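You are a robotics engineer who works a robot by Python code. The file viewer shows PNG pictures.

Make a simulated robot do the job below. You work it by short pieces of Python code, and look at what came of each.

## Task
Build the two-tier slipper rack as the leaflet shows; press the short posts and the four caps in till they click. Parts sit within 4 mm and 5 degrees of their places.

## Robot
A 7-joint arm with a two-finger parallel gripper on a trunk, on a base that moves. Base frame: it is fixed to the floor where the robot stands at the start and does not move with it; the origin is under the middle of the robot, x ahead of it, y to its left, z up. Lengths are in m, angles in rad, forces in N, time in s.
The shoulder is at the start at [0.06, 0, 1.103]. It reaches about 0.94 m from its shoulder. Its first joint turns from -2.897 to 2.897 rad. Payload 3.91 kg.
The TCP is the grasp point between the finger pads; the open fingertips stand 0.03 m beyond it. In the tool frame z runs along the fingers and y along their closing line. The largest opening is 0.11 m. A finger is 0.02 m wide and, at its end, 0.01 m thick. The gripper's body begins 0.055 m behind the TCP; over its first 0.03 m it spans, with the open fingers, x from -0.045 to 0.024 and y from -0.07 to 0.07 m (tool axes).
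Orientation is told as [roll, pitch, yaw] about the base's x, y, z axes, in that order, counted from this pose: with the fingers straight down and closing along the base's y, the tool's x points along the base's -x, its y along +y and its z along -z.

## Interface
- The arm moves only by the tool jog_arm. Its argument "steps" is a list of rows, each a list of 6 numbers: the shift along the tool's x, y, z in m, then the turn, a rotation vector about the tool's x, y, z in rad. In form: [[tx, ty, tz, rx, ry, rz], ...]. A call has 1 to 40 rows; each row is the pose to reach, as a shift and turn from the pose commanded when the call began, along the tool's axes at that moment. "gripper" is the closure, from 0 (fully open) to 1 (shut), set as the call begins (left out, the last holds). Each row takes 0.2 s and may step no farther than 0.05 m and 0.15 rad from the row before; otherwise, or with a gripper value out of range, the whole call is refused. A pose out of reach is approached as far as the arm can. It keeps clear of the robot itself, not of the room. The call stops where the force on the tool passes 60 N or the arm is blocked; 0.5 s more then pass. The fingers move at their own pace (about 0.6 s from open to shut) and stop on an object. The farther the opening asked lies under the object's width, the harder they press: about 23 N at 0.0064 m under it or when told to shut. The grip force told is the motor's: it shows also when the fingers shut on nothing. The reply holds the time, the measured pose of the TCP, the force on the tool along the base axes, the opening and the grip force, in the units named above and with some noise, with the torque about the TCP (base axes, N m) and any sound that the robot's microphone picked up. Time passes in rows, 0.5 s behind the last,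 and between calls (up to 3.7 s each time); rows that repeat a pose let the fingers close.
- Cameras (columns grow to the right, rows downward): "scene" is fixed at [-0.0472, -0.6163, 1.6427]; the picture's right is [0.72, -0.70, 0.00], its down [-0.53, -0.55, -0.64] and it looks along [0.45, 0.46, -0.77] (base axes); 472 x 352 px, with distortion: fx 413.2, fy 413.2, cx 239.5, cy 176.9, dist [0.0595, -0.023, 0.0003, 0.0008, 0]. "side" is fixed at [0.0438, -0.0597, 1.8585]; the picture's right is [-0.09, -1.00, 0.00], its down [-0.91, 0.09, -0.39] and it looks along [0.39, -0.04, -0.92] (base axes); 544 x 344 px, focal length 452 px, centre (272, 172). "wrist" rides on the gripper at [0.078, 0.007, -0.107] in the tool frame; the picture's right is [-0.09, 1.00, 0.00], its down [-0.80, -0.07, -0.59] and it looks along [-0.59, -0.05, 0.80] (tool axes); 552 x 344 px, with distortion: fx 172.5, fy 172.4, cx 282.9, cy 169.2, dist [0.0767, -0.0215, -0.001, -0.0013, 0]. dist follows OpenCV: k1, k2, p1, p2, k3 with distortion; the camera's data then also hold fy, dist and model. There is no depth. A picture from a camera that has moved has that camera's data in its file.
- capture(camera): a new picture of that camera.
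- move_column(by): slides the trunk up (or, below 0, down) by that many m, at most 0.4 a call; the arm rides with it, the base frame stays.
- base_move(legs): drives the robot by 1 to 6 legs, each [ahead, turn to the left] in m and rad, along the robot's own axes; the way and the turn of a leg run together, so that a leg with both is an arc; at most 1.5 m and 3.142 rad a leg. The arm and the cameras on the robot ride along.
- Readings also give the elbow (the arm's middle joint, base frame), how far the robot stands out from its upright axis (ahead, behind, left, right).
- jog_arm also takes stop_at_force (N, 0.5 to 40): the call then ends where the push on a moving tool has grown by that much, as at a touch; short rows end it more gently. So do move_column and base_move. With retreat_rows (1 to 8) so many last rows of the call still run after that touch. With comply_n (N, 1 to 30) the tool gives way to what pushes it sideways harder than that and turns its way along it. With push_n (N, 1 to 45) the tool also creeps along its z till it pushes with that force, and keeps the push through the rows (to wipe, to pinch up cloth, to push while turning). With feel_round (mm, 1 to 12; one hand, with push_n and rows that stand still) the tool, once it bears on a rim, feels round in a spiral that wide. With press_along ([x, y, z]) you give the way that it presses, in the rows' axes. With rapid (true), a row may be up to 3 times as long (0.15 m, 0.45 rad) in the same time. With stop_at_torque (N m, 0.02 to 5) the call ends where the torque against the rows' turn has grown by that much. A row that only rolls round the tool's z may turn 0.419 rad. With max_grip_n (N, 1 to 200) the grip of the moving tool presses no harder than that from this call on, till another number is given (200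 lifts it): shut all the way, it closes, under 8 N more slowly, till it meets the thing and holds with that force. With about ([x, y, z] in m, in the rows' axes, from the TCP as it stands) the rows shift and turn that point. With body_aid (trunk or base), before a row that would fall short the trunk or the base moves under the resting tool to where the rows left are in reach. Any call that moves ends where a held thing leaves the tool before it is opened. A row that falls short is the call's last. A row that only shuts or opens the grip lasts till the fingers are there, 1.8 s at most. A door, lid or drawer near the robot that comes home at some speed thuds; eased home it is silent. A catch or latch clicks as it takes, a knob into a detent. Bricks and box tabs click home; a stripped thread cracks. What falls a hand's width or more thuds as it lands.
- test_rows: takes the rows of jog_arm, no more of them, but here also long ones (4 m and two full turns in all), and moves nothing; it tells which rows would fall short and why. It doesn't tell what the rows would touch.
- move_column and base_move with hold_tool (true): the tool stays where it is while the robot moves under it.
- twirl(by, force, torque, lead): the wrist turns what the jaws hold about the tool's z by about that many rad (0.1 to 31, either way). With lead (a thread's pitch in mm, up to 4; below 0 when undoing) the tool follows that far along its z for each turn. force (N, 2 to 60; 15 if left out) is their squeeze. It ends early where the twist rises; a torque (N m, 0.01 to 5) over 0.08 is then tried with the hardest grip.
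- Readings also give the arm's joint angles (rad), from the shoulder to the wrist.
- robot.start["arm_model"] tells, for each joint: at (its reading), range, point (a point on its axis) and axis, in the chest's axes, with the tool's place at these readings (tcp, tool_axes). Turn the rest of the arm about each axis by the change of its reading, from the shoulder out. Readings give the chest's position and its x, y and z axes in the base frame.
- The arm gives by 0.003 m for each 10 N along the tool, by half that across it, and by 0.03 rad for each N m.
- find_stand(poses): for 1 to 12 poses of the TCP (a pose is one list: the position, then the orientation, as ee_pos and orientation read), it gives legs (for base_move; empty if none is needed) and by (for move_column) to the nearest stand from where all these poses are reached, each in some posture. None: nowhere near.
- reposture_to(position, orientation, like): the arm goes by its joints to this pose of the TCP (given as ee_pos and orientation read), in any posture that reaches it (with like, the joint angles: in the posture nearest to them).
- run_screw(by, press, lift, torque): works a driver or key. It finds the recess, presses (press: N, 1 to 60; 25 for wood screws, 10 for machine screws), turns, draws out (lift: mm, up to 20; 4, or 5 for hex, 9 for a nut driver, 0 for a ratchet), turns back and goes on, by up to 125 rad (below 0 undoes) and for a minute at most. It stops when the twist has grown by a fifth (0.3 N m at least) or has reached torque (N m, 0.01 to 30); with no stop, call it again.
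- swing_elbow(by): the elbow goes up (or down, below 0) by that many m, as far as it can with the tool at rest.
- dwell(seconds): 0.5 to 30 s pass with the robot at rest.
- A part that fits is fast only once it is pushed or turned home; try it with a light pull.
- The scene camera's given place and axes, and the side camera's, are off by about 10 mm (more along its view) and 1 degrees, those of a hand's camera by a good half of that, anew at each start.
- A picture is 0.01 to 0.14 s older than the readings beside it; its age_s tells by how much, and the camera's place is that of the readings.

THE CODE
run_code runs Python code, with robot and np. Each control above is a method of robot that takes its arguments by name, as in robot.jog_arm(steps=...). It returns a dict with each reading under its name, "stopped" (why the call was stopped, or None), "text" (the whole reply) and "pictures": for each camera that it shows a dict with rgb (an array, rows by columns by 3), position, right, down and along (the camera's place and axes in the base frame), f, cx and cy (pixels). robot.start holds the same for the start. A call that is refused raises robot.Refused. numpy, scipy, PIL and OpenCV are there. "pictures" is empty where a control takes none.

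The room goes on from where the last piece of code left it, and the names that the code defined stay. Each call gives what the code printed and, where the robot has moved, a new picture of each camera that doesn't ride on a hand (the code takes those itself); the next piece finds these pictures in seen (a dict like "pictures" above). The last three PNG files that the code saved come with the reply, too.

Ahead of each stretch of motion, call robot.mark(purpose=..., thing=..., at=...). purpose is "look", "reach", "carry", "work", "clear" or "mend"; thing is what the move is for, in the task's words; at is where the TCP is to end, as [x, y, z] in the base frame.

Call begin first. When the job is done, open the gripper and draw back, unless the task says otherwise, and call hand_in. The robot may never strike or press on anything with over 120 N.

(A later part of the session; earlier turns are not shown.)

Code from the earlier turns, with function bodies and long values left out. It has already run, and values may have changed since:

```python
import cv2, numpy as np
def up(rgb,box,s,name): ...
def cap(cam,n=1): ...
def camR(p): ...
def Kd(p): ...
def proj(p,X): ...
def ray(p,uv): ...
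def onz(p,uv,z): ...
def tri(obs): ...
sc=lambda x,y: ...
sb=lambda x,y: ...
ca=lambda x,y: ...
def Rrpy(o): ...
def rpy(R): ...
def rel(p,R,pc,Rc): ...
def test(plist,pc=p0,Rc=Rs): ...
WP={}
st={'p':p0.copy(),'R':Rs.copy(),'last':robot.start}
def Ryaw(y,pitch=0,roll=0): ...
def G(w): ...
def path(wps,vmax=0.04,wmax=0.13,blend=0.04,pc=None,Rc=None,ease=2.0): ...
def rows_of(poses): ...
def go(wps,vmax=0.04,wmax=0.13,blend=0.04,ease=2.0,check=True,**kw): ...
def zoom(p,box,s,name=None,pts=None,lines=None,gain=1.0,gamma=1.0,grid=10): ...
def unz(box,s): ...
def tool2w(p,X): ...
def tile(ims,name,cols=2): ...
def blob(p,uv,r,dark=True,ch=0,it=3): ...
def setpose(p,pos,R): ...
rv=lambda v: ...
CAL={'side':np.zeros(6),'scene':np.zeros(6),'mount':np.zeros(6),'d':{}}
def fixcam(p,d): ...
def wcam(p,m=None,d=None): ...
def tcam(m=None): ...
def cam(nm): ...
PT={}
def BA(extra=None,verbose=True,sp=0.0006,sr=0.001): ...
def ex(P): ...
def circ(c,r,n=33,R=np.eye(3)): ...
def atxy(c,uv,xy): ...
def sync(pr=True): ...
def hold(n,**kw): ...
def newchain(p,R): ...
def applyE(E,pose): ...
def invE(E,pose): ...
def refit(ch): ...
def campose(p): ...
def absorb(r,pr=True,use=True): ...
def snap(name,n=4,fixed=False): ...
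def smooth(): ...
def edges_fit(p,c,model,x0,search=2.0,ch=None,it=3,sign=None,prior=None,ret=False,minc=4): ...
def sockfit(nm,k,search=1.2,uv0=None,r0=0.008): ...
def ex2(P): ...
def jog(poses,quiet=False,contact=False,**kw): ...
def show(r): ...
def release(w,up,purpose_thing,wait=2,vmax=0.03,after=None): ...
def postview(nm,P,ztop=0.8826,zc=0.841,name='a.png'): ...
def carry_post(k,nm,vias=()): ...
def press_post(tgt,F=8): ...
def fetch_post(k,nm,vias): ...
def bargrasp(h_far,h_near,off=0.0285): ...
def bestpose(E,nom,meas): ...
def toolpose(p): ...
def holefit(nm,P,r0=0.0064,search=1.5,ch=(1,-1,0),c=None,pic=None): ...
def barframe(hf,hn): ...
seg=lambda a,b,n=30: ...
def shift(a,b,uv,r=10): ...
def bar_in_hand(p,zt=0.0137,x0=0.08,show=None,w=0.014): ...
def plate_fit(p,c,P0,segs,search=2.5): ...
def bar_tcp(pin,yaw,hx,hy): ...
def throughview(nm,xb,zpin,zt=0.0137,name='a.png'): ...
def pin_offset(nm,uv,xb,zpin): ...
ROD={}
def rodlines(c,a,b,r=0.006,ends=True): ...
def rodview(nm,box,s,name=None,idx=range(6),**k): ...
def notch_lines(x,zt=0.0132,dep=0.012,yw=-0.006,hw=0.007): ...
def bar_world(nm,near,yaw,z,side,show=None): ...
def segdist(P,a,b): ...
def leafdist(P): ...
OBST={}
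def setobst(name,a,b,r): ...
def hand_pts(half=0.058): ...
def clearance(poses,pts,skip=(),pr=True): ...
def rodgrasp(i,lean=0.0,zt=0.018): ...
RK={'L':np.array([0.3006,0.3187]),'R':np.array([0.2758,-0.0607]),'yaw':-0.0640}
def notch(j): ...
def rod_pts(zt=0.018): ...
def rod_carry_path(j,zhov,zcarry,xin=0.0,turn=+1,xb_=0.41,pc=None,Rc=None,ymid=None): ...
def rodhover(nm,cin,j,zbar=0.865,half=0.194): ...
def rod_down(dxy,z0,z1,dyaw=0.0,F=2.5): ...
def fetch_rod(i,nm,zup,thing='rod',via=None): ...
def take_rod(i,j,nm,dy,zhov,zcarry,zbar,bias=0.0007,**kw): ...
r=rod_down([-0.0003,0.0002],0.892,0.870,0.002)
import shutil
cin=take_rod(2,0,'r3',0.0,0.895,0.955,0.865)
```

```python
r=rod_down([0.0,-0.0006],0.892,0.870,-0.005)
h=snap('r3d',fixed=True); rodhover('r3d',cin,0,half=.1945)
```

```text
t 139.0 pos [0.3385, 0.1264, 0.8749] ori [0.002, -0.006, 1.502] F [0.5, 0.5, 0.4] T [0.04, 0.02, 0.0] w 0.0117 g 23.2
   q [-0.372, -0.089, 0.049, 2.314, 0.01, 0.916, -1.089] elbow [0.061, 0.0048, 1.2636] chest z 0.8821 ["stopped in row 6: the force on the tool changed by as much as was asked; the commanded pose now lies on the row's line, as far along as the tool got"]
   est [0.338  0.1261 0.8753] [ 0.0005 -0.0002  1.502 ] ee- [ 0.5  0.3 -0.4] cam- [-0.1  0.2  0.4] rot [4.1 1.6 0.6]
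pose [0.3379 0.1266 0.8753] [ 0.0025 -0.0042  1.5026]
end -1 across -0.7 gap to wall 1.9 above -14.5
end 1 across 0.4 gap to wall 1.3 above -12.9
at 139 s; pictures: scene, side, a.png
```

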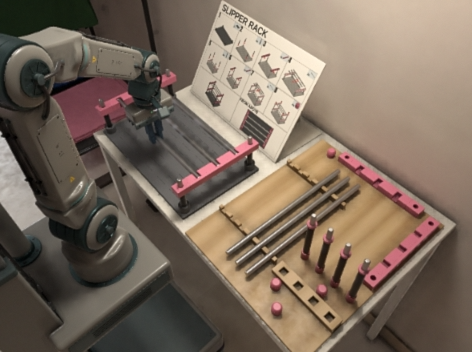

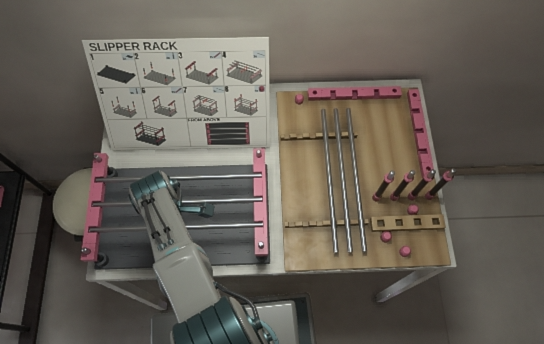

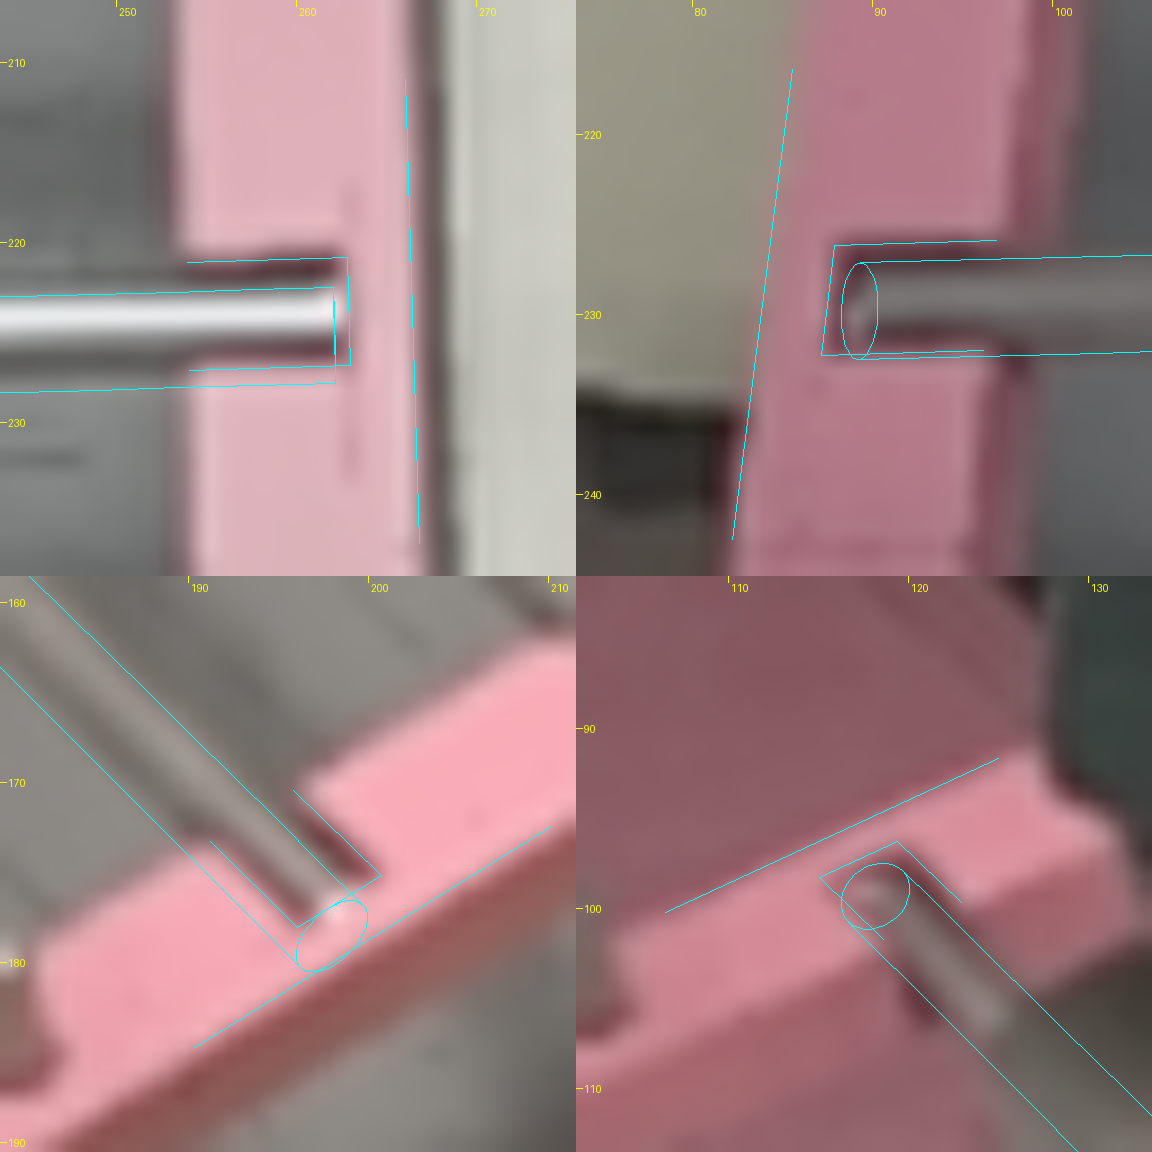

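```python
def longview(nm,P,name='a.png'):
    c=cam(nm); ls=[proj(c,circ([P[0],P[1],zz],r)) for zz,r in[(0.934,.004),(0.9035,.0056),(0.9035,.0105),(0.765,.009)]]
    return zoom(WP[nm],(235,90,330,200),10,name,lines=ls,gamma=.7)
release(0.034,0.035,'rod'); snap('a_r3',fixed=True)
x,y=PT['l1'][:2]; robot.mark(purpose='reach',thing='long post',at=[x,y,0.9365])
p=st['p'].copy()
ps=path([([p[0],p[1],0.965],None),([x,y+0.06,1.005],Ryaw(0)),([x,y,1.0],None),([x,y,0.9365],None)],vmax=0.038,wmax=0.135,blend=[0.03,0.04,0.025],ease=3)
clearance(ps,hand_pts()); assert 'every' in robot.test_rows(steps=rows_of(ps))['text']
jog(ps); g=snap('l1g',fixed=True); print(toolpose(g)[0],rpy(toolpose(g)[1])); longview('l1g',PT['l1'])
```

```text
t 140.6 pos [0.3364, 0.1258, 0.9119] ori [0.002, -0.006, 1.502] F [0.1, -0.5, 0.8] T [0.01, 0.03, 0.0] w 0.0339 g 0.0
   q [-0.37, -0.14, 0.049, 2.251, 0.012, 1.03, -1.093] elbow [0.0455, -0.0026, 1.265] chest z 0.8821 []
   est [0.3379 0.126  0.9106] [ 0.0007 -0.0008  1.5016] ee- [-1.6 -0.3  1.6] cam- [-0.1  0.7  0.6] rot [5.6 0.9 0.1]
clearance 19 {'l2': (0.01, 17), 'l1': (0.016, 18), 'l3': (0.054, 16)}
t 144.9 pos [0.3961, -0.3622, 0.9367] ori [-0.003, -0.005, 0.006] F [0.2, -0.5, 0.6] T [-0.04, 0.01, 0.02] w 0.0339 g 0.0
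   q [0.386, 0.351, -0.564, 1.63, 0.199, 1.215, -0.998] elbow [0.1993, -0.0791, 1.2293] chest z 0.8821 []
   est [ 0.395  -0.3608  0.9368] [-0.0001 -0.0004  0.001 ] ee- [ 1.7 -1.7  0.2] cam- [ 1.6 -1.1  0. ] rot [-2.6 -3.9  5.4]
[ 0.3959 -0.3616  0.9367] [-0.0026 -0.0039  0.0054]
at 145 s; pictures: scene, side, a.png
```

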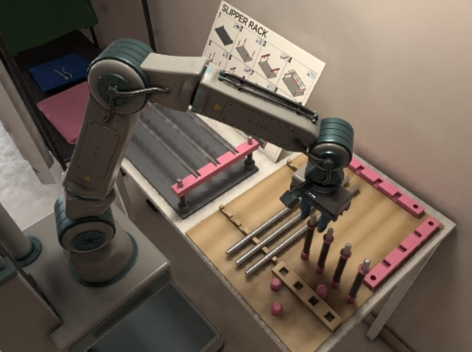

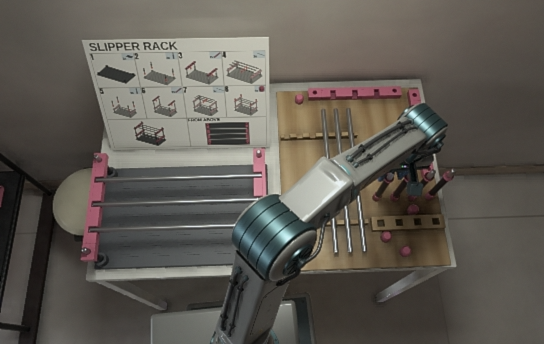

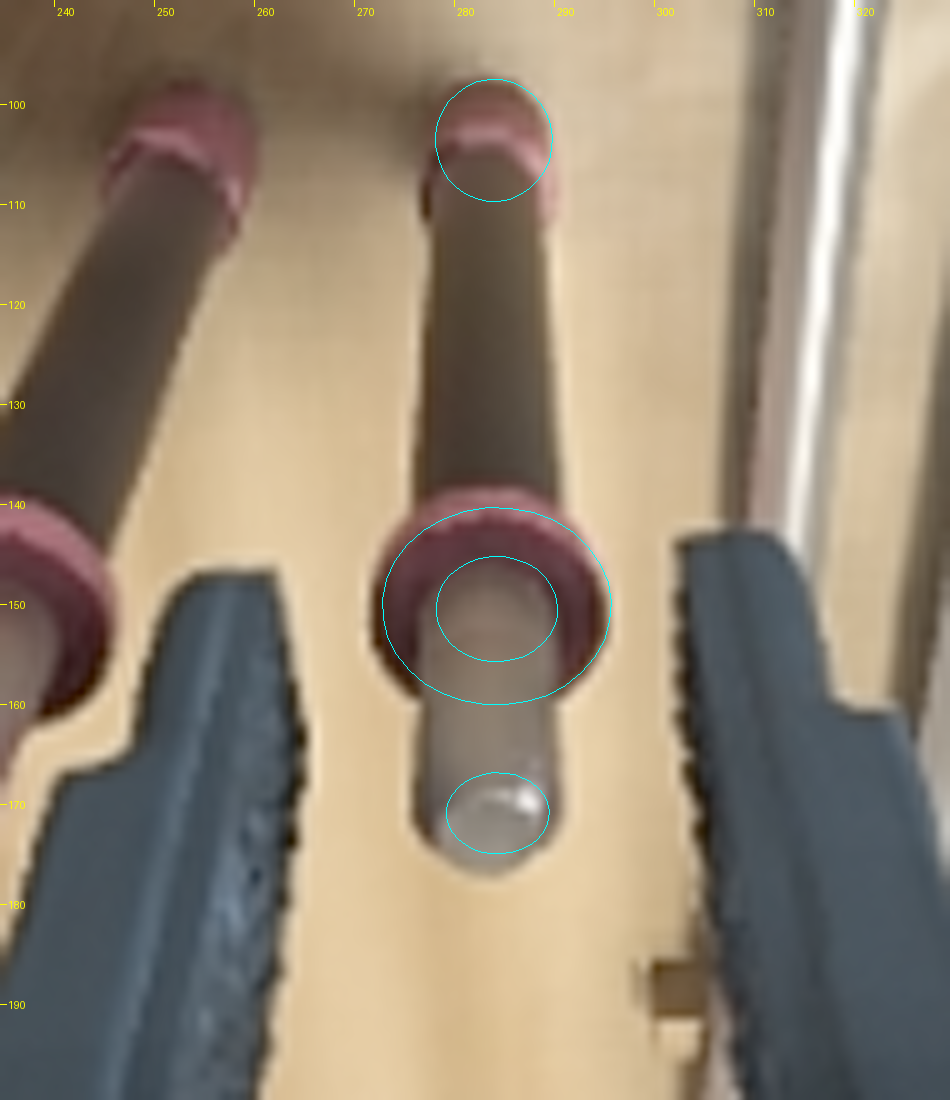

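```python
def pins():
    d=np.array([np.cos(RK['yaw']),np.sin(RK['yaw'])])*0.2195
    return {'NL':RK['L'],'FL':RK['L']+d,'NR':RK['R'],'FR':RK['R']+d}
def long_pts(): return np.c_[np.zeros(8),np.zeros(8),np.linspace(0.03,0.172,8)]
def carry_long(k,pin,nm,vias,dy=0.0,zh=1.10):
    r=jog([(st['p']+[0,dy,0],st['R'])]*(1 if dy==0 else 3),gripper=1.0,contact=True); assert 0.009<r['width']<0.013
    g=snap(nm+'b'); OBST.pop(k,None); P=pins()[pin]; p=st['p'].copy()
    robot.mark(purpose='carry',thing='long post',at=[*P,1.037])
    ps=path([(p+[0,0,0.07],None)]+[(v,None) for v in vias]+[([*P,zh+0.025],Ryaw(0)),([*P,zh],None)],vmax=0.04,blend=[0.04]+[0.08]*len(vias)+[0.02],ease=3)
    o=clearance(ps[2:],long_pts()); clearance(ps[2:],hand_pts()); t=robot.test_rows(steps=rows_of(ps))['text']; assert 'every' in t,t
    assert min([v[0] for v in o.values()]+[1])>0.022
    jog(ps); h=snap(nm+'c',fixed=True); longhover(nm,P)
def longhover(nm,P):
    h=WP[nm+'c']; c=cam(nm+'c'); t,R=toolpose(h); print(t,rpy(R)); zf=toolpose(WP[nm+'b'])[0][2]-0.765
    ls=[proj(c,circ([*P,.886],.0035)),proj(c,circ([*P,.865],.0066)),proj(tcam(),circ([0,0,zf],.009))]
    d=np.array([np.cos(RK['yaw']),np.sin(RK['yaw']),0]); n=np.array([-d[1],d[0],0]); o=np.array([*P,.865])
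    ls+=[proj(c,[o+d*a+n*b for a,b in[(-.018,-.014),(-.018,.014),(.018,.014),(.018,-.014),(-.018,-.014)]])]
    i1=zoom(h,(265,78,301,120),22,lines=ls,gamma=.7,grid=5); i2=zoom(WP[nm+'b'],(265,78,301,120),22,lines=ls[2:3],gamma=.7,grid=5); tile([i1,i2],'a.png')
carry_long('l1','FL','L1',[[0.42,-0.17,1.105]])
```

```text
t 145.4 pos [0.3959, -0.362, 0.9364] ori [-0.003, -0.005, 0.006] F [-0.3, -0.4, -0.2] T [0.03, 0.0, -0.01] w 0.0206 g 23.2
   q [0.386, 0.351, -0.564, 1.632, 0.199, 1.215, -0.998] elbow [0.1993, -0.0791, 1.2293] chest z 0.8821 ['mean force: [0.05, -0.11, 0.15]']
   est [ 0.395  -0.3608  0.9368] [-0.0001 -0.0004  0.001 ] ee- [ 0.9 -1.2 -0.4] cam- [ 0.9 -0.7 -0.5] rot [-2.5 -3.5  4.5]
Traceback (most recent call last):
  File "code52", line 20, in <module>
    carry_long('l1','FL','L1',[[0.42,-0.17,1.105]])
    ~~~~~~~~~~^^^^^^^^^^^^^^^^^^^^^^^^^^^^^^^^^^^^^
  File "code52", line 7, in carry_long
    r=jog([(st['p']+[0,dy,0],st['R'])]*(1 if dy==0 else 3),gripper=1.0,contact=True); assert 0.009<r['width']<0.013
                                                                                             ^^^^^^^^^^^^^^^^^^^^^^
AssertionError
at 145 s; pictures: scene, side
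```

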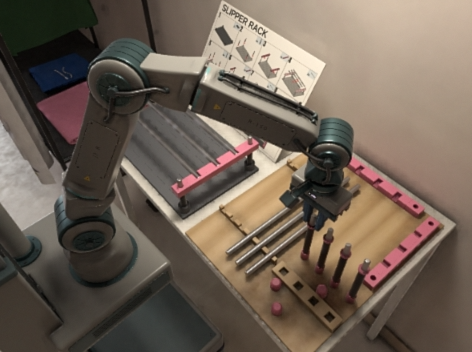

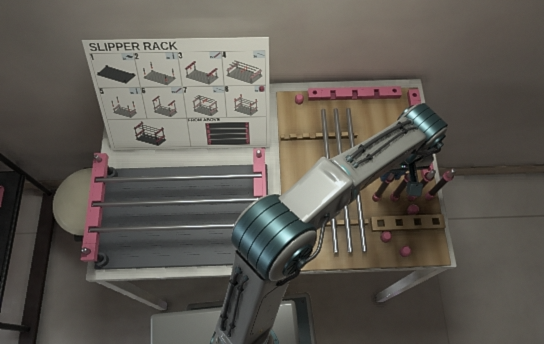

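```python
g=snap('l1g2',fixed=True)
i1=longview('l1g2',PT['l1'],None)
c=fixcam(g['scene'],CAL['scene']); t,R=toolpose(g); uv=proj(c,t+R@[0,0,.03])[0]
ls=[proj(c,circ([*PT['l1'][:2],z],.0105)) for z in(0.9035,)]+[proj(c,np.array([[.01,-.0103,0],[.01,-.0103,.03],[.01,-.0203,.03],[-.01,-.0203,.03],[-.01,-.0203,0.0]])@R.T+t)]
i2=zoom(g['scene'],(uv[0]-20,uv[1]-25,uv[0]+25,uv[1]+30),20,lines=ls,gamma=.6); tile([i1,i2],'a.png')
# collar heights of the neighbours from two wrist views
for nm,box in [('l1g',(170,120,260,190))]:
    c=cam(nm); ls=[]
    for k in['l2','l3']:
        for zz,r in[(0.9365,.0035),(0.9065,.0056),(0.9065,.0105),(0.9025,.0105)]: ls.append(proj(c,circ([*PT[k][:2],zz],r)))
    zoom(WP[nm],box,14,'b.png',lines=ls,gamma=.7)
```

```text
at 145 s; pictures: a.png, b.png
```

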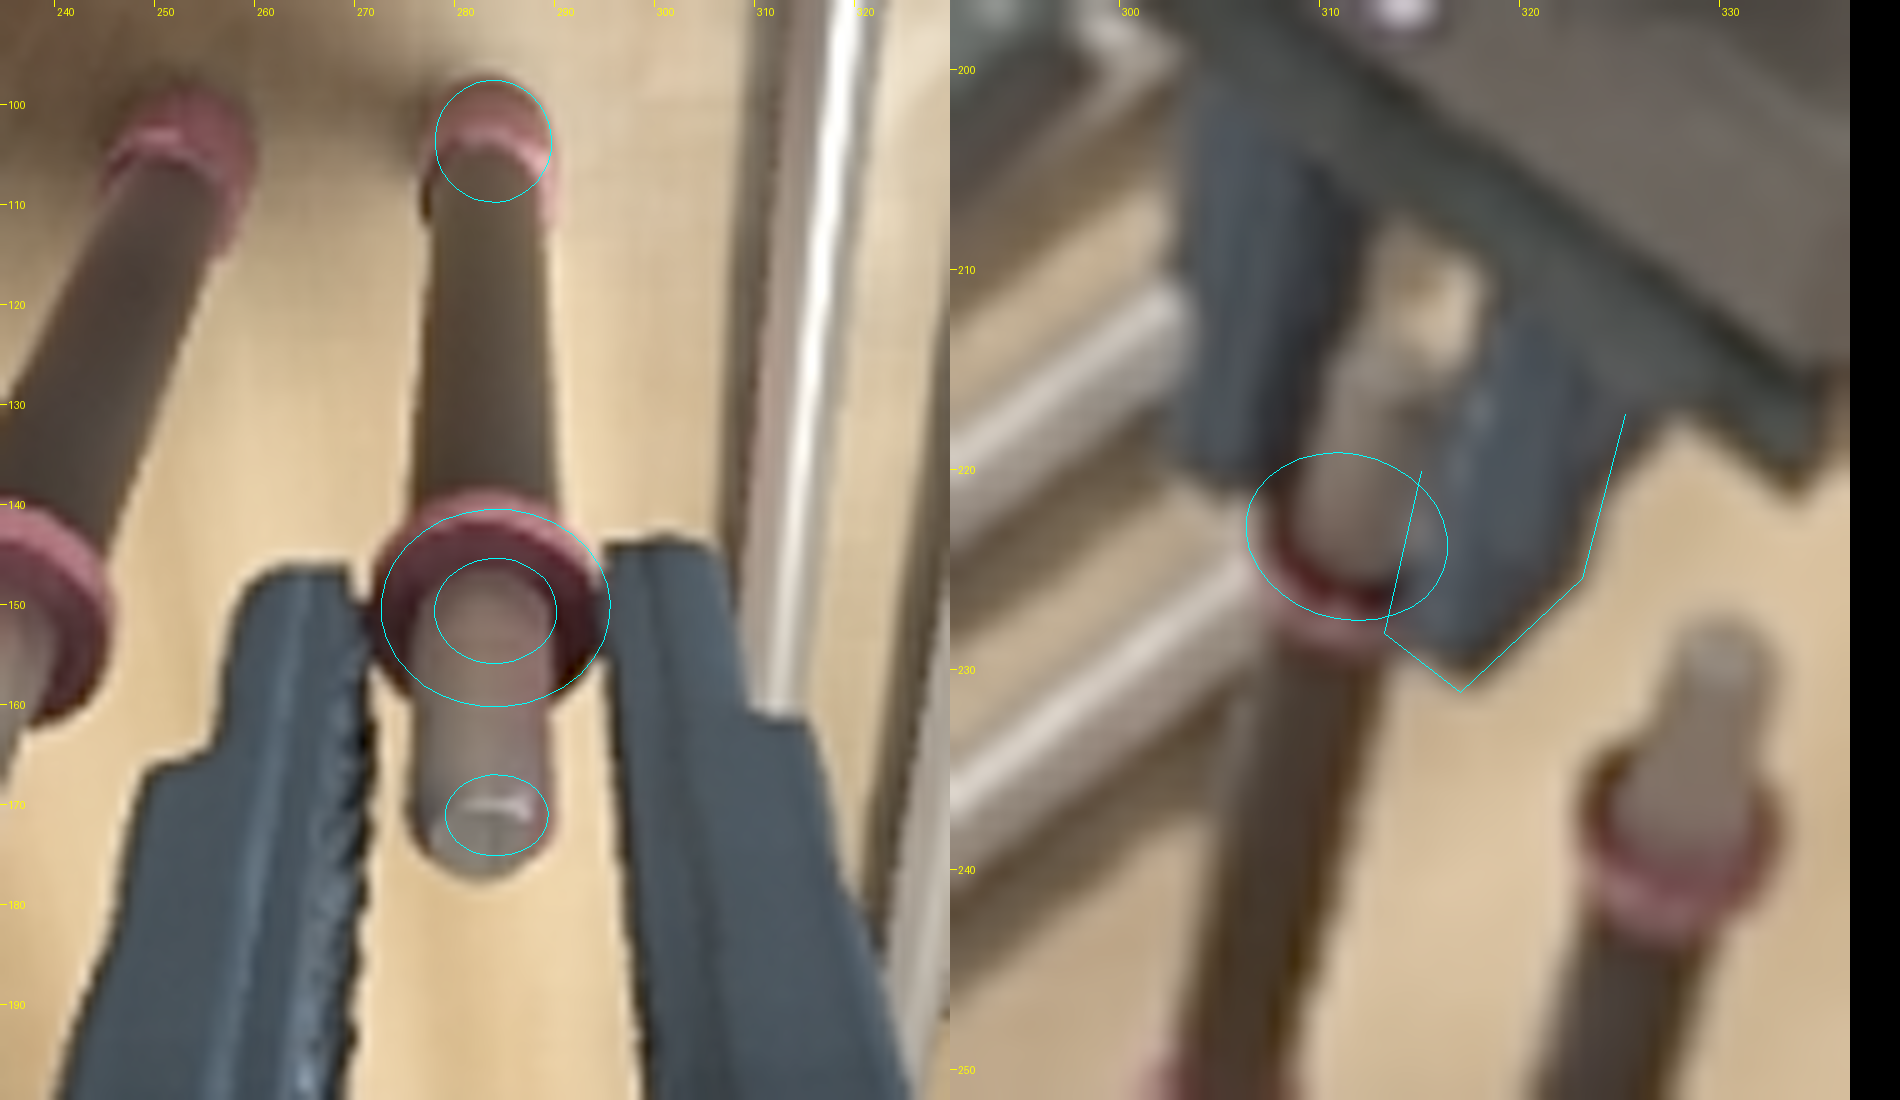

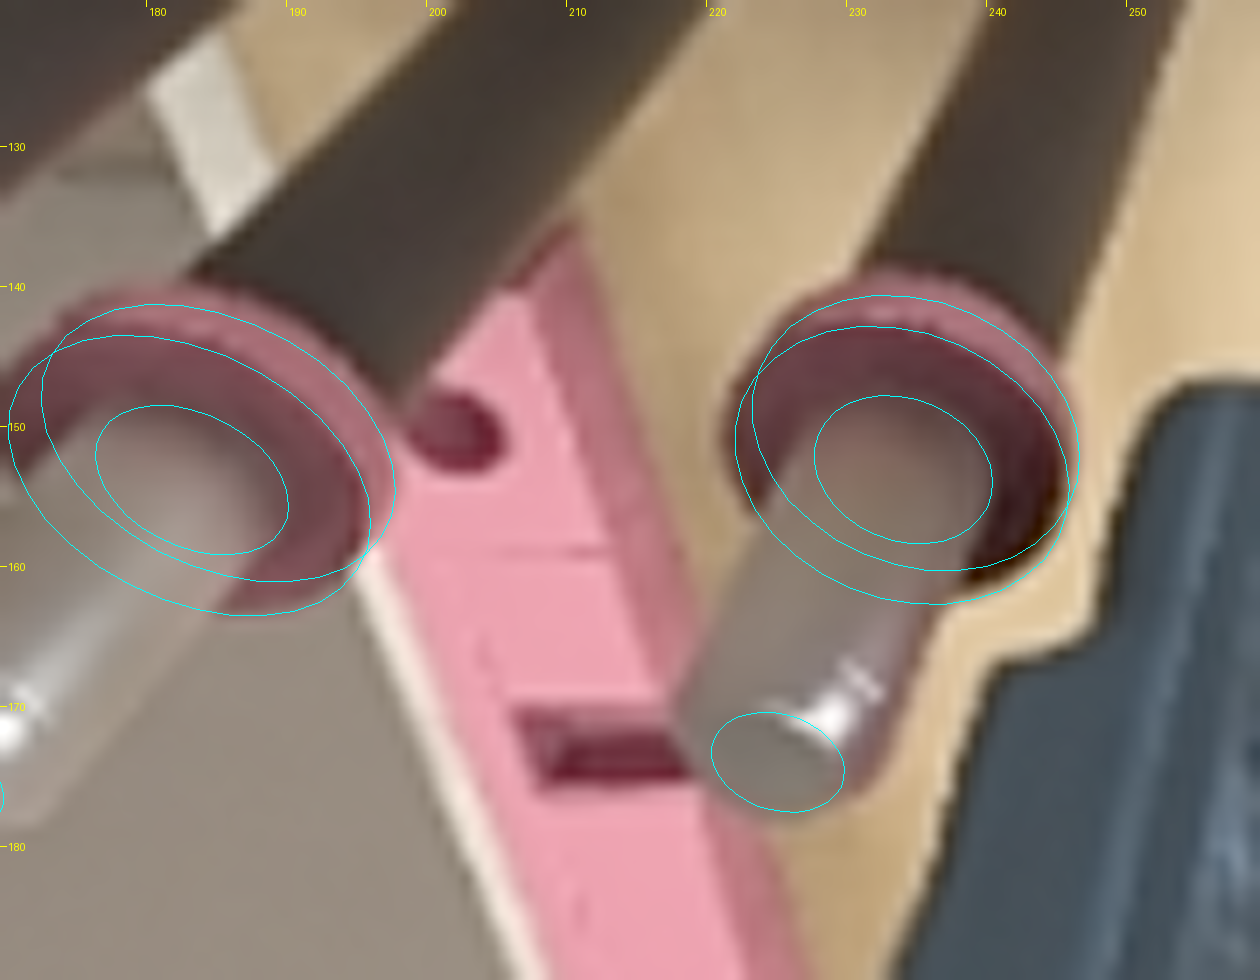

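```python
robot.mark(purpose='mend',thing='long post',at=list(st['p']+[0,0,0.0035]))
p=st['p'].copy()
jog([(p,st['R'])]*2+[(p+[0,0.0002,0.002],st['R']),(p+[0,0.0003,0.0035],st['R'])],gripper=G(0.028))
g=snap('l1g3'); longview('l1g3',PT['l1'],'b.png')
carry_long('l1','FL','L1',[[0.42,-0.17,1.11]],zh=1.105)
```

```text
t 146.8 pos [0.3938, -0.3616, 0.9389] ori [-0.003, -0.005, 0.006] F [0.7, 0.6, 0.2] T [0.03, -0.01, -0.01] w 0.0278 g 0.1
   q [0.386, 0.347, -0.565, 1.625, 0.197, 1.222, -0.997] elbow [0.201, -0.0782, 1.229] chest z 0.8821 []
   est [ 0.3952 -0.3606  0.9402] [-0.0003 -0.0006  0.0015] ee- [-1.2 -1.1 -1.4] cam- [ 1.   0.1 -0.2] rot [-2.  -3.6  4.2]
t 147.4 pos [0.3938, -0.3616, 0.9389] ori [-0.003, -0.005, 0.006] F [-0.5, -0.7, -0.6] T [0.0, -0.03, -0.01] w 0.0111 g 23.2
   q [0.386, 0.349, -0.565, 1.625, 0.197, 1.223, -0.997] elbow [0.2021, -0.0793, 1.2269] chest z 0.8821 ['mean force: [-0.03, -0.3, 0.0]']
   est [ 0.3952 -0.3606  0.9402] [-0.0003 -0.0006  0.0015] ee- [-1.4 -1.  -1.3] cam- [ 0.8  0.3 -0.2] rot [-1.6 -3.4  3.6]
clearance 21 {'l2': (0.038, 0), 'kFL': (0.046, 20)}
clearance 21 {'l2': (0.039, 0)}
t 152.4 pos [0.5205, 0.305, 1.1053] ori [0.002, 0.007, -0.004] F [-0.5, -1.1, -0.1] T [0.01, 0.01, -0.01] w 0.0111 g 22.4
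   q [-0.588, 0.515, -0.009, 0.827, 0.009, 1.803, 0.586] elbow [0.2437, 0.1209, 1.1912] chest z 0.8818 []
   est [0.5199 0.3046 1.1049] [-0.      0.0004 -0.0003] ee- [0.8 0.3 0.3] cam- [ 0.  -0.4  0.6] rot [ 1.4  6.2 -4.7]
[0.5194 0.3048 1.1052] [ 0.0014  0.0062 -0.0047]
at 152 s; pictures: scene, side, b.png, a.png
```

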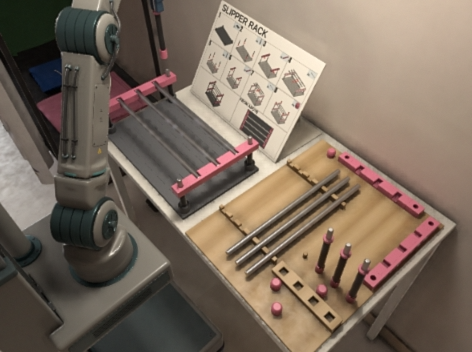

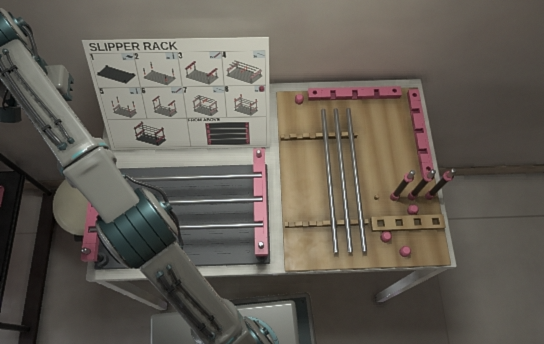

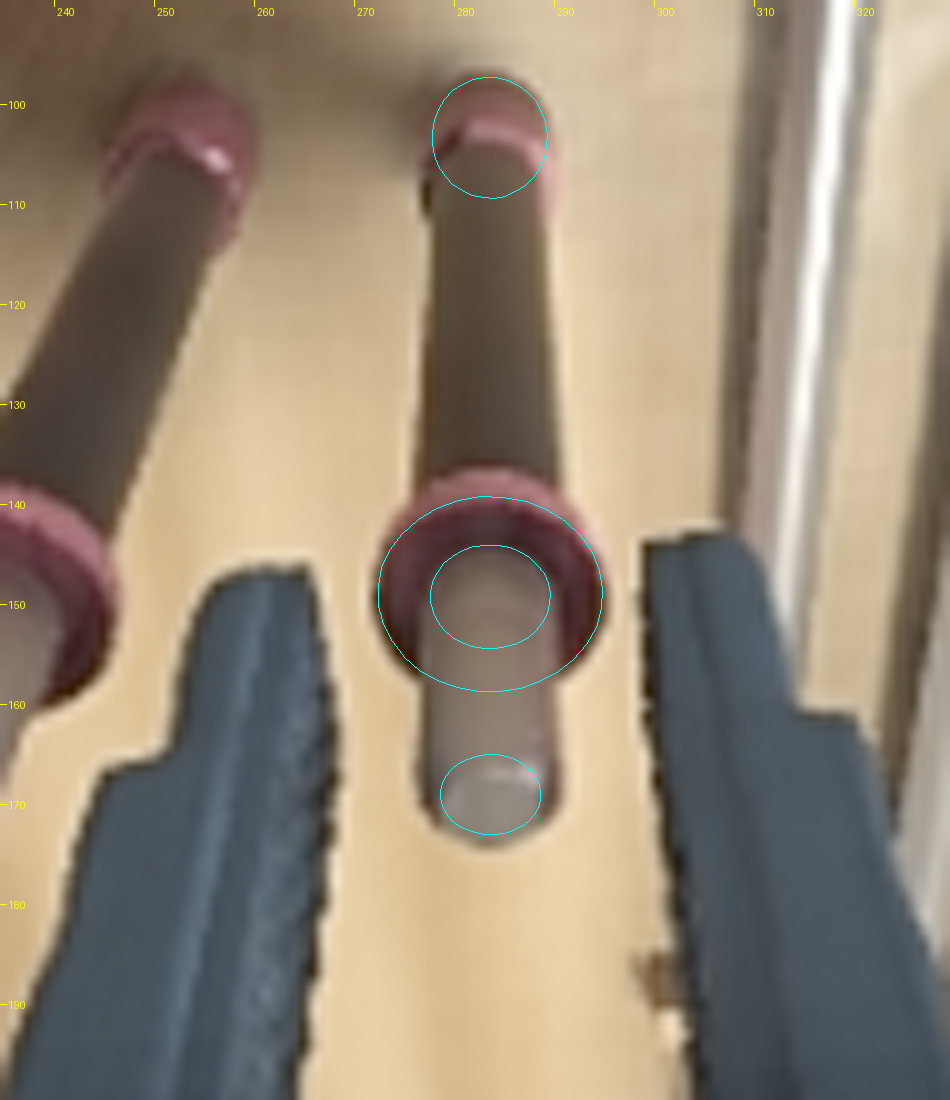

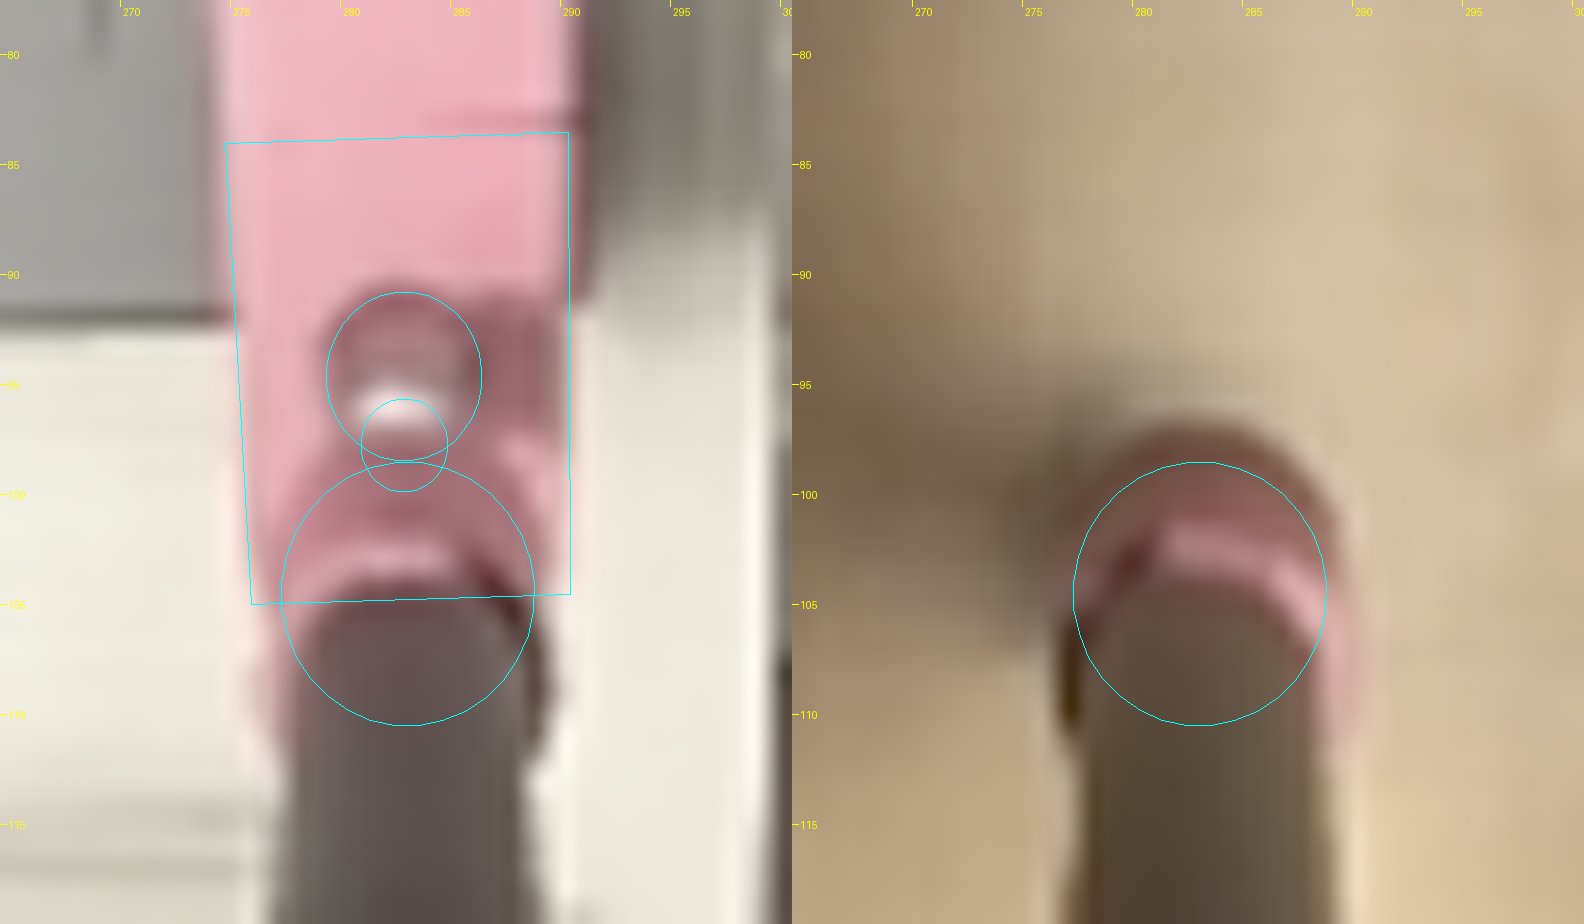

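```python
def foot_err(nm,foot,pin):
    t,R=toolpose(WP[nm]); f_=t+R@foot; return (np.array(pin)-f_[:2]),f_
foot=np.array([0.0016,0.0001,0.1745]); pinv=np.array([0.5188,0.3040])
d,f_=foot_err('L1c',foot,pinv); print(d,f_)
T=st['p'][:2]+d
go([([*T,1.066],None)],vmax=0.015)
h=snap('L1d',fixed=True); print(foot_err('L1d',foot,pinv),rpy(toolpose(h)[1]))
def barref(nm,P,far,name=None):
    """fit the lower bar's outline near a pin; gives the apparent pin place in this picture's frame"""
    p=WP[nm]; c=cam(nm); s=-1 if far else 1
    def model(x):
        o=np.array([x[0],x[1],0.865]); Rz=rv([0,0,x[2]]); T=lambda a,b,n=20:seg([*a,0],[*b,0],n)@Rz.T+o
        if far: return [T((-.04,.014),(0,.014)),T((-.04,-.014),(0,-.014)),T((-.1,.014),(-.06,.014)),T((-.1,-.014),(-.06,-.014)),T((-.043,-.004),(-.043,.004),10),T((-.057,-.004),(-.057,.004),10)]
        return [T((-.015,.014),(0.04,.014),30),T((-.015,-.014),(0.04,-.014),30),T((-.018,-.011),(-.018,.011),20)]
    x=[P[0],P[1],RK['yaw']]
    for sr in(2.0,1.3): x,rms=edges_fit(p,c,model,x,search=sr,ch=(1,-1,0),minc=3,prior=[.01,.01,.004])
    return x,rms,zoom(p,(255,20,315,135),9,name,lines=[proj(c,c_) for c_ in model(x)],gamma=.8)
a1=barref('L1c',pins()['FL'],True); a2=barref('L1d',pins()['FL'],True); print(a1[:2],a2[:2]); tile([a1[2],a2[2]],'a.png')
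```

```text
[ 0.0021 -0.0011] [0.5167 0.3051 0.9307]
t 153.6 pos [0.5218, 0.3046, 1.0644] ori [0.002, 0.005, -0.004] F [0.5, -0.2, -1.4] T [0.0, -0.03, -0.01] w 0.0111 g 22.9
   q [-0.585, 0.475, -0.009, 1.011, 0.007, 1.66, 0.583] elbow [0.2325, 0.1122, 1.2009] chest z 0.8818 []
   est [0.522  0.3035 1.0658] [ 0.0001  0.001  -0.0002] ee- [-0.2  1.1 -1.6] cam- [ 0.8 -0.8 -1.2] rot [ 1.3  4.2 -3.8]
(array([-0.0006, -0.    ]), array([0.5194, 0.304 , 0.8907])) [ 0.0013  0.0045 -0.0041]
(array([ 0.5193,  0.3043, -0.0664]), np.float64(0.24273316346974885)) (array([ 0.5201,  0.3045, -0.0639]), np.float64(0.20355404274938166))
at 154 s; pictures: scene, side, a.png
```

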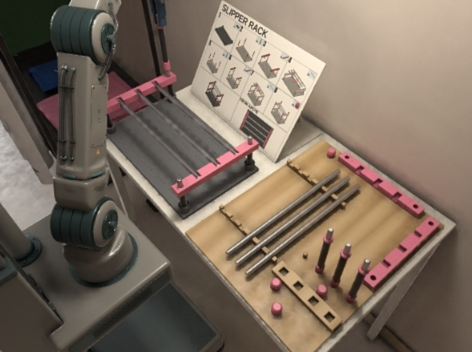

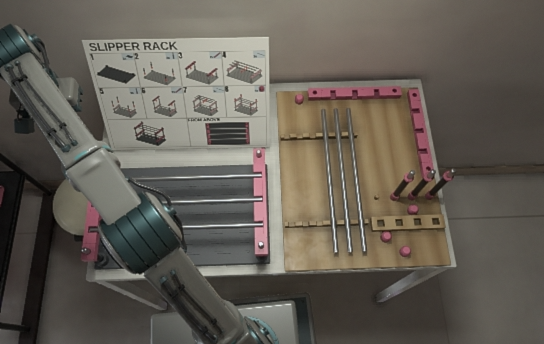

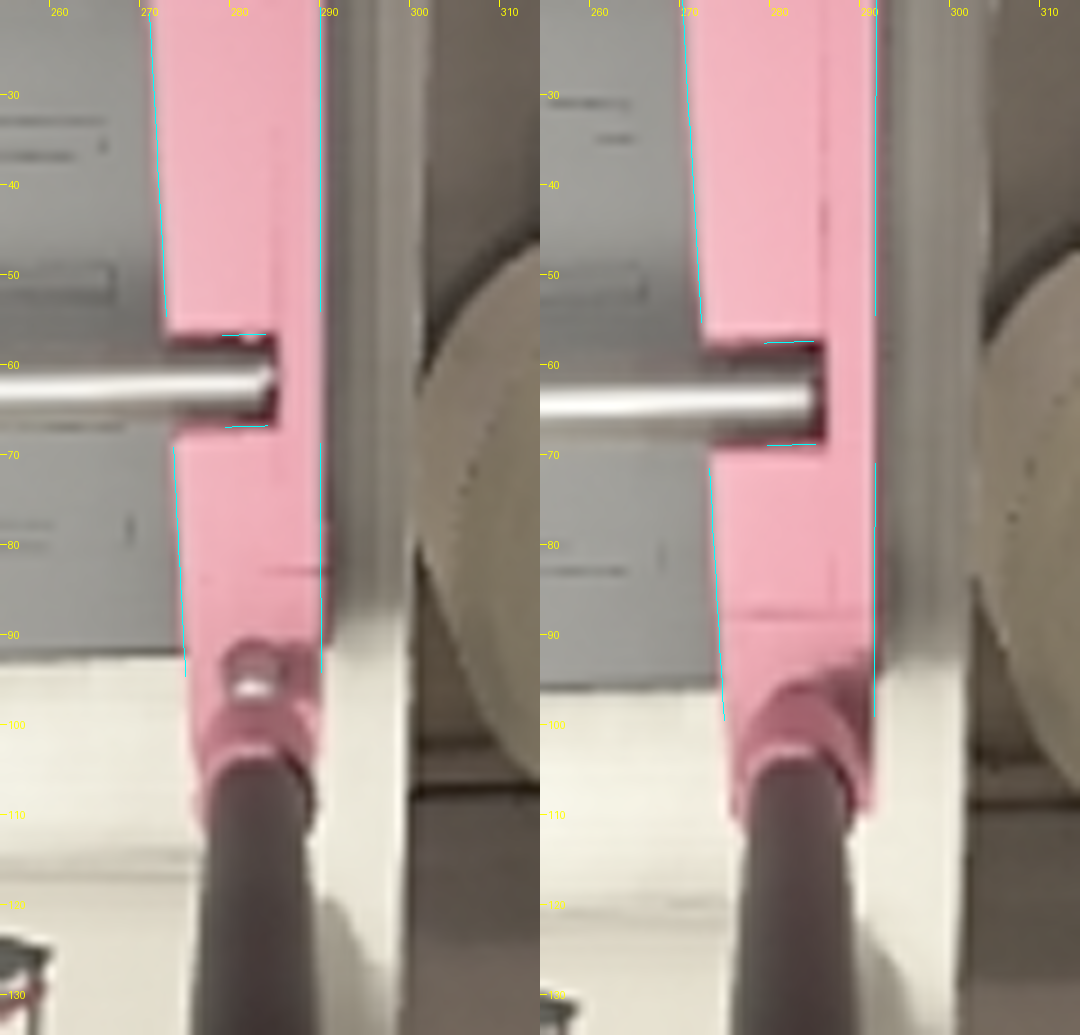

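```python
def slide_down(dxy,z0,z1,F=3.0,step=0.005):
    T2=st['p'][:2]+dxy; R_=st['R'].copy()
    return jog([(np.array([*T2,z]),R_) for z in np.arange(z0,z1-1e-6,-step)],stop_at_force=F)
r=slide_down([0.0002,0.0001],1.063,1.033)
h=snap('L1e',fixed=True)
tile([zoom(h,(255,60,315,160),8,gamma=.8),zoom(h['scene'],(135,0,195,100),8,gamma=.7)],'a.png')
```

```text
t 155.7 pos [0.5224, 0.3051, 1.0396] ori [0.001, 0.0, -0.004] F [0.3, -0.7, -0.1] T [0.02, -0.08, 0.02] w 0.0111 g 23.5
   q [-0.586, 0.461, -0.007, 1.107, 0.007, 1.574, 0.583] elbow [0.2283, 0.1143, 1.2055] chest z 0.8818 ["stopped in row 7: the force on the tool changed by as much as was asked; the commanded pose now lies on the row's line, as far along as the tool got"]
   est [0.5222 0.3036 1.0389] [ 0.0001  0.001  -0.0002] ee- [0.2 1.5 0.7] cam- [ 0.6 -0.5 -0.7] rot [ 1.8 -0.1 -4.3]
at 156 s; pictures: scene, side, a.png
```

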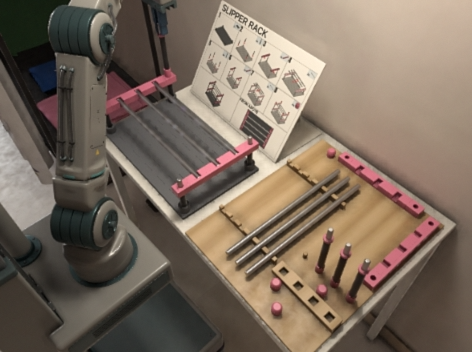

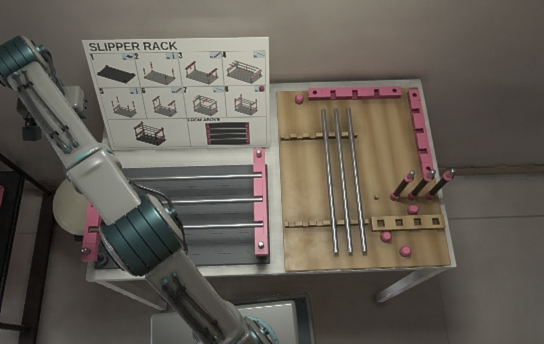

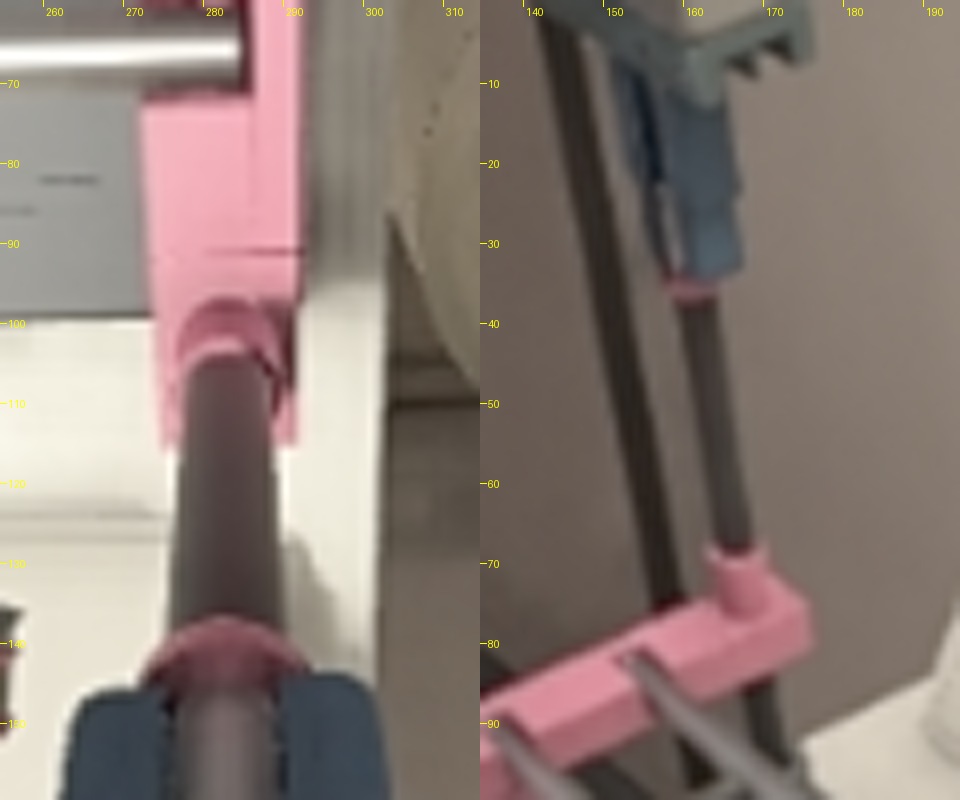

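```python
def fetch_long(k,nm,done,vias):
    release(0.034,0.045,'long post'); snap('a_'+nm,fixed=True)
    P=pins()[done]; setobst('k'+done,[*P,.765],[*P,1.028],.011)
    x,y=PT[k][:2]; robot.mark(purpose='reach',thing='long post',at=[x,y,0.940])
    ps=path([(v,Ryaw(0)) for v in vias]+[([x,y,1.005],Ryaw(0)),([x,y,0.940],None)],vmax=0.042,blend=[0.07]*len(vias)+[0.025],ease=3)
    clearance(ps,hand_pts()); assert 'every' in robot.test_rows(steps=rows_of(ps))['text']
    jog(ps); g=snap(nm,fixed=True); print(toolpose(g)[0],rpy(toolpose(g)[1]),PT[k])
    c=cam(nm); P=PT[k]; ls=[proj(c,circ([P[0],P[1],zz],r)) for zz,r in[(0.9355,.0035),(0.9065,.0058),(0.9065,.0105),(0.765,.010)]]
    zoom(g,(250,90,315,185),11,'a.png',lines=ls,gamma=.7,grid=5)
    a=WP['a_'+nm]; c=cam('a_'+nm); P=pins()[done]; zoom(a,(255,70,315,160),11,'b.png',lines=[proj(c,circ([*P,z],r)) for z,r in[(1.0355,.0035),(1.0065,.0105),(0.865,.010)]],gamma=.8,grid=5)
fetch_long('l2','l2g','FL',[[0.49,0.18,1.09]])
```

```text
t 157.3 pos [0.5208, 0.3022, 1.0853] ori [0.001, 0.0, -0.004] F [-1.2, 0.8, -0.3] T [-0.02, -0.01, 0.02] w 0.0342 g 0.0
   q [-0.583, 0.487, -0.005, 0.934, 0.005, 1.719, 0.583] elbow [0.2358, 0.1175, 1.2021] chest z 0.8818 []
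   est [0.5222 0.3033 1.0842] [ 0.0008  0.0009 -0.0007] ee- [-1.4 -1.4  1.4] cam- [ 1.1 -1.8  0.4] rot [ 2.   0.3 -5.3]
clearance 22 {'l3': (0.01, 20), 'l2': (0.016, 21), 'kFL': (0.017, 1), 'l4': (0.054, 21)}
t 162.1 pos [0.3923, -0.4064, 0.9402] ori [0.002, 0.002, -0.004] F [-0.4, -0.4, -0.2] T [-0.01, 0.02, 0.02] w 0.0342 g 0.0
   q [0.476, 0.442, -0.574, 1.494, 0.244, 1.281, -1.075] elbow [0.2177, -0.1051, 1.2106] chest z 0.8817 []
   est [ 0.3918 -0.4058  0.9399] [0.0004 0.0006 0.0001] ee- [ 0.6 -0.7  0.2] cam- [ 0.2 -1.   0.7] rot [ 3.   1.8 -4.3]
[ 0.3918 -0.4059  0.9402] [ 0.003   0.0018 -0.0043] [ 0.3917 -0.4057  0.9341]
at 162 s; pictures: scene, side, a.png, b.png
```

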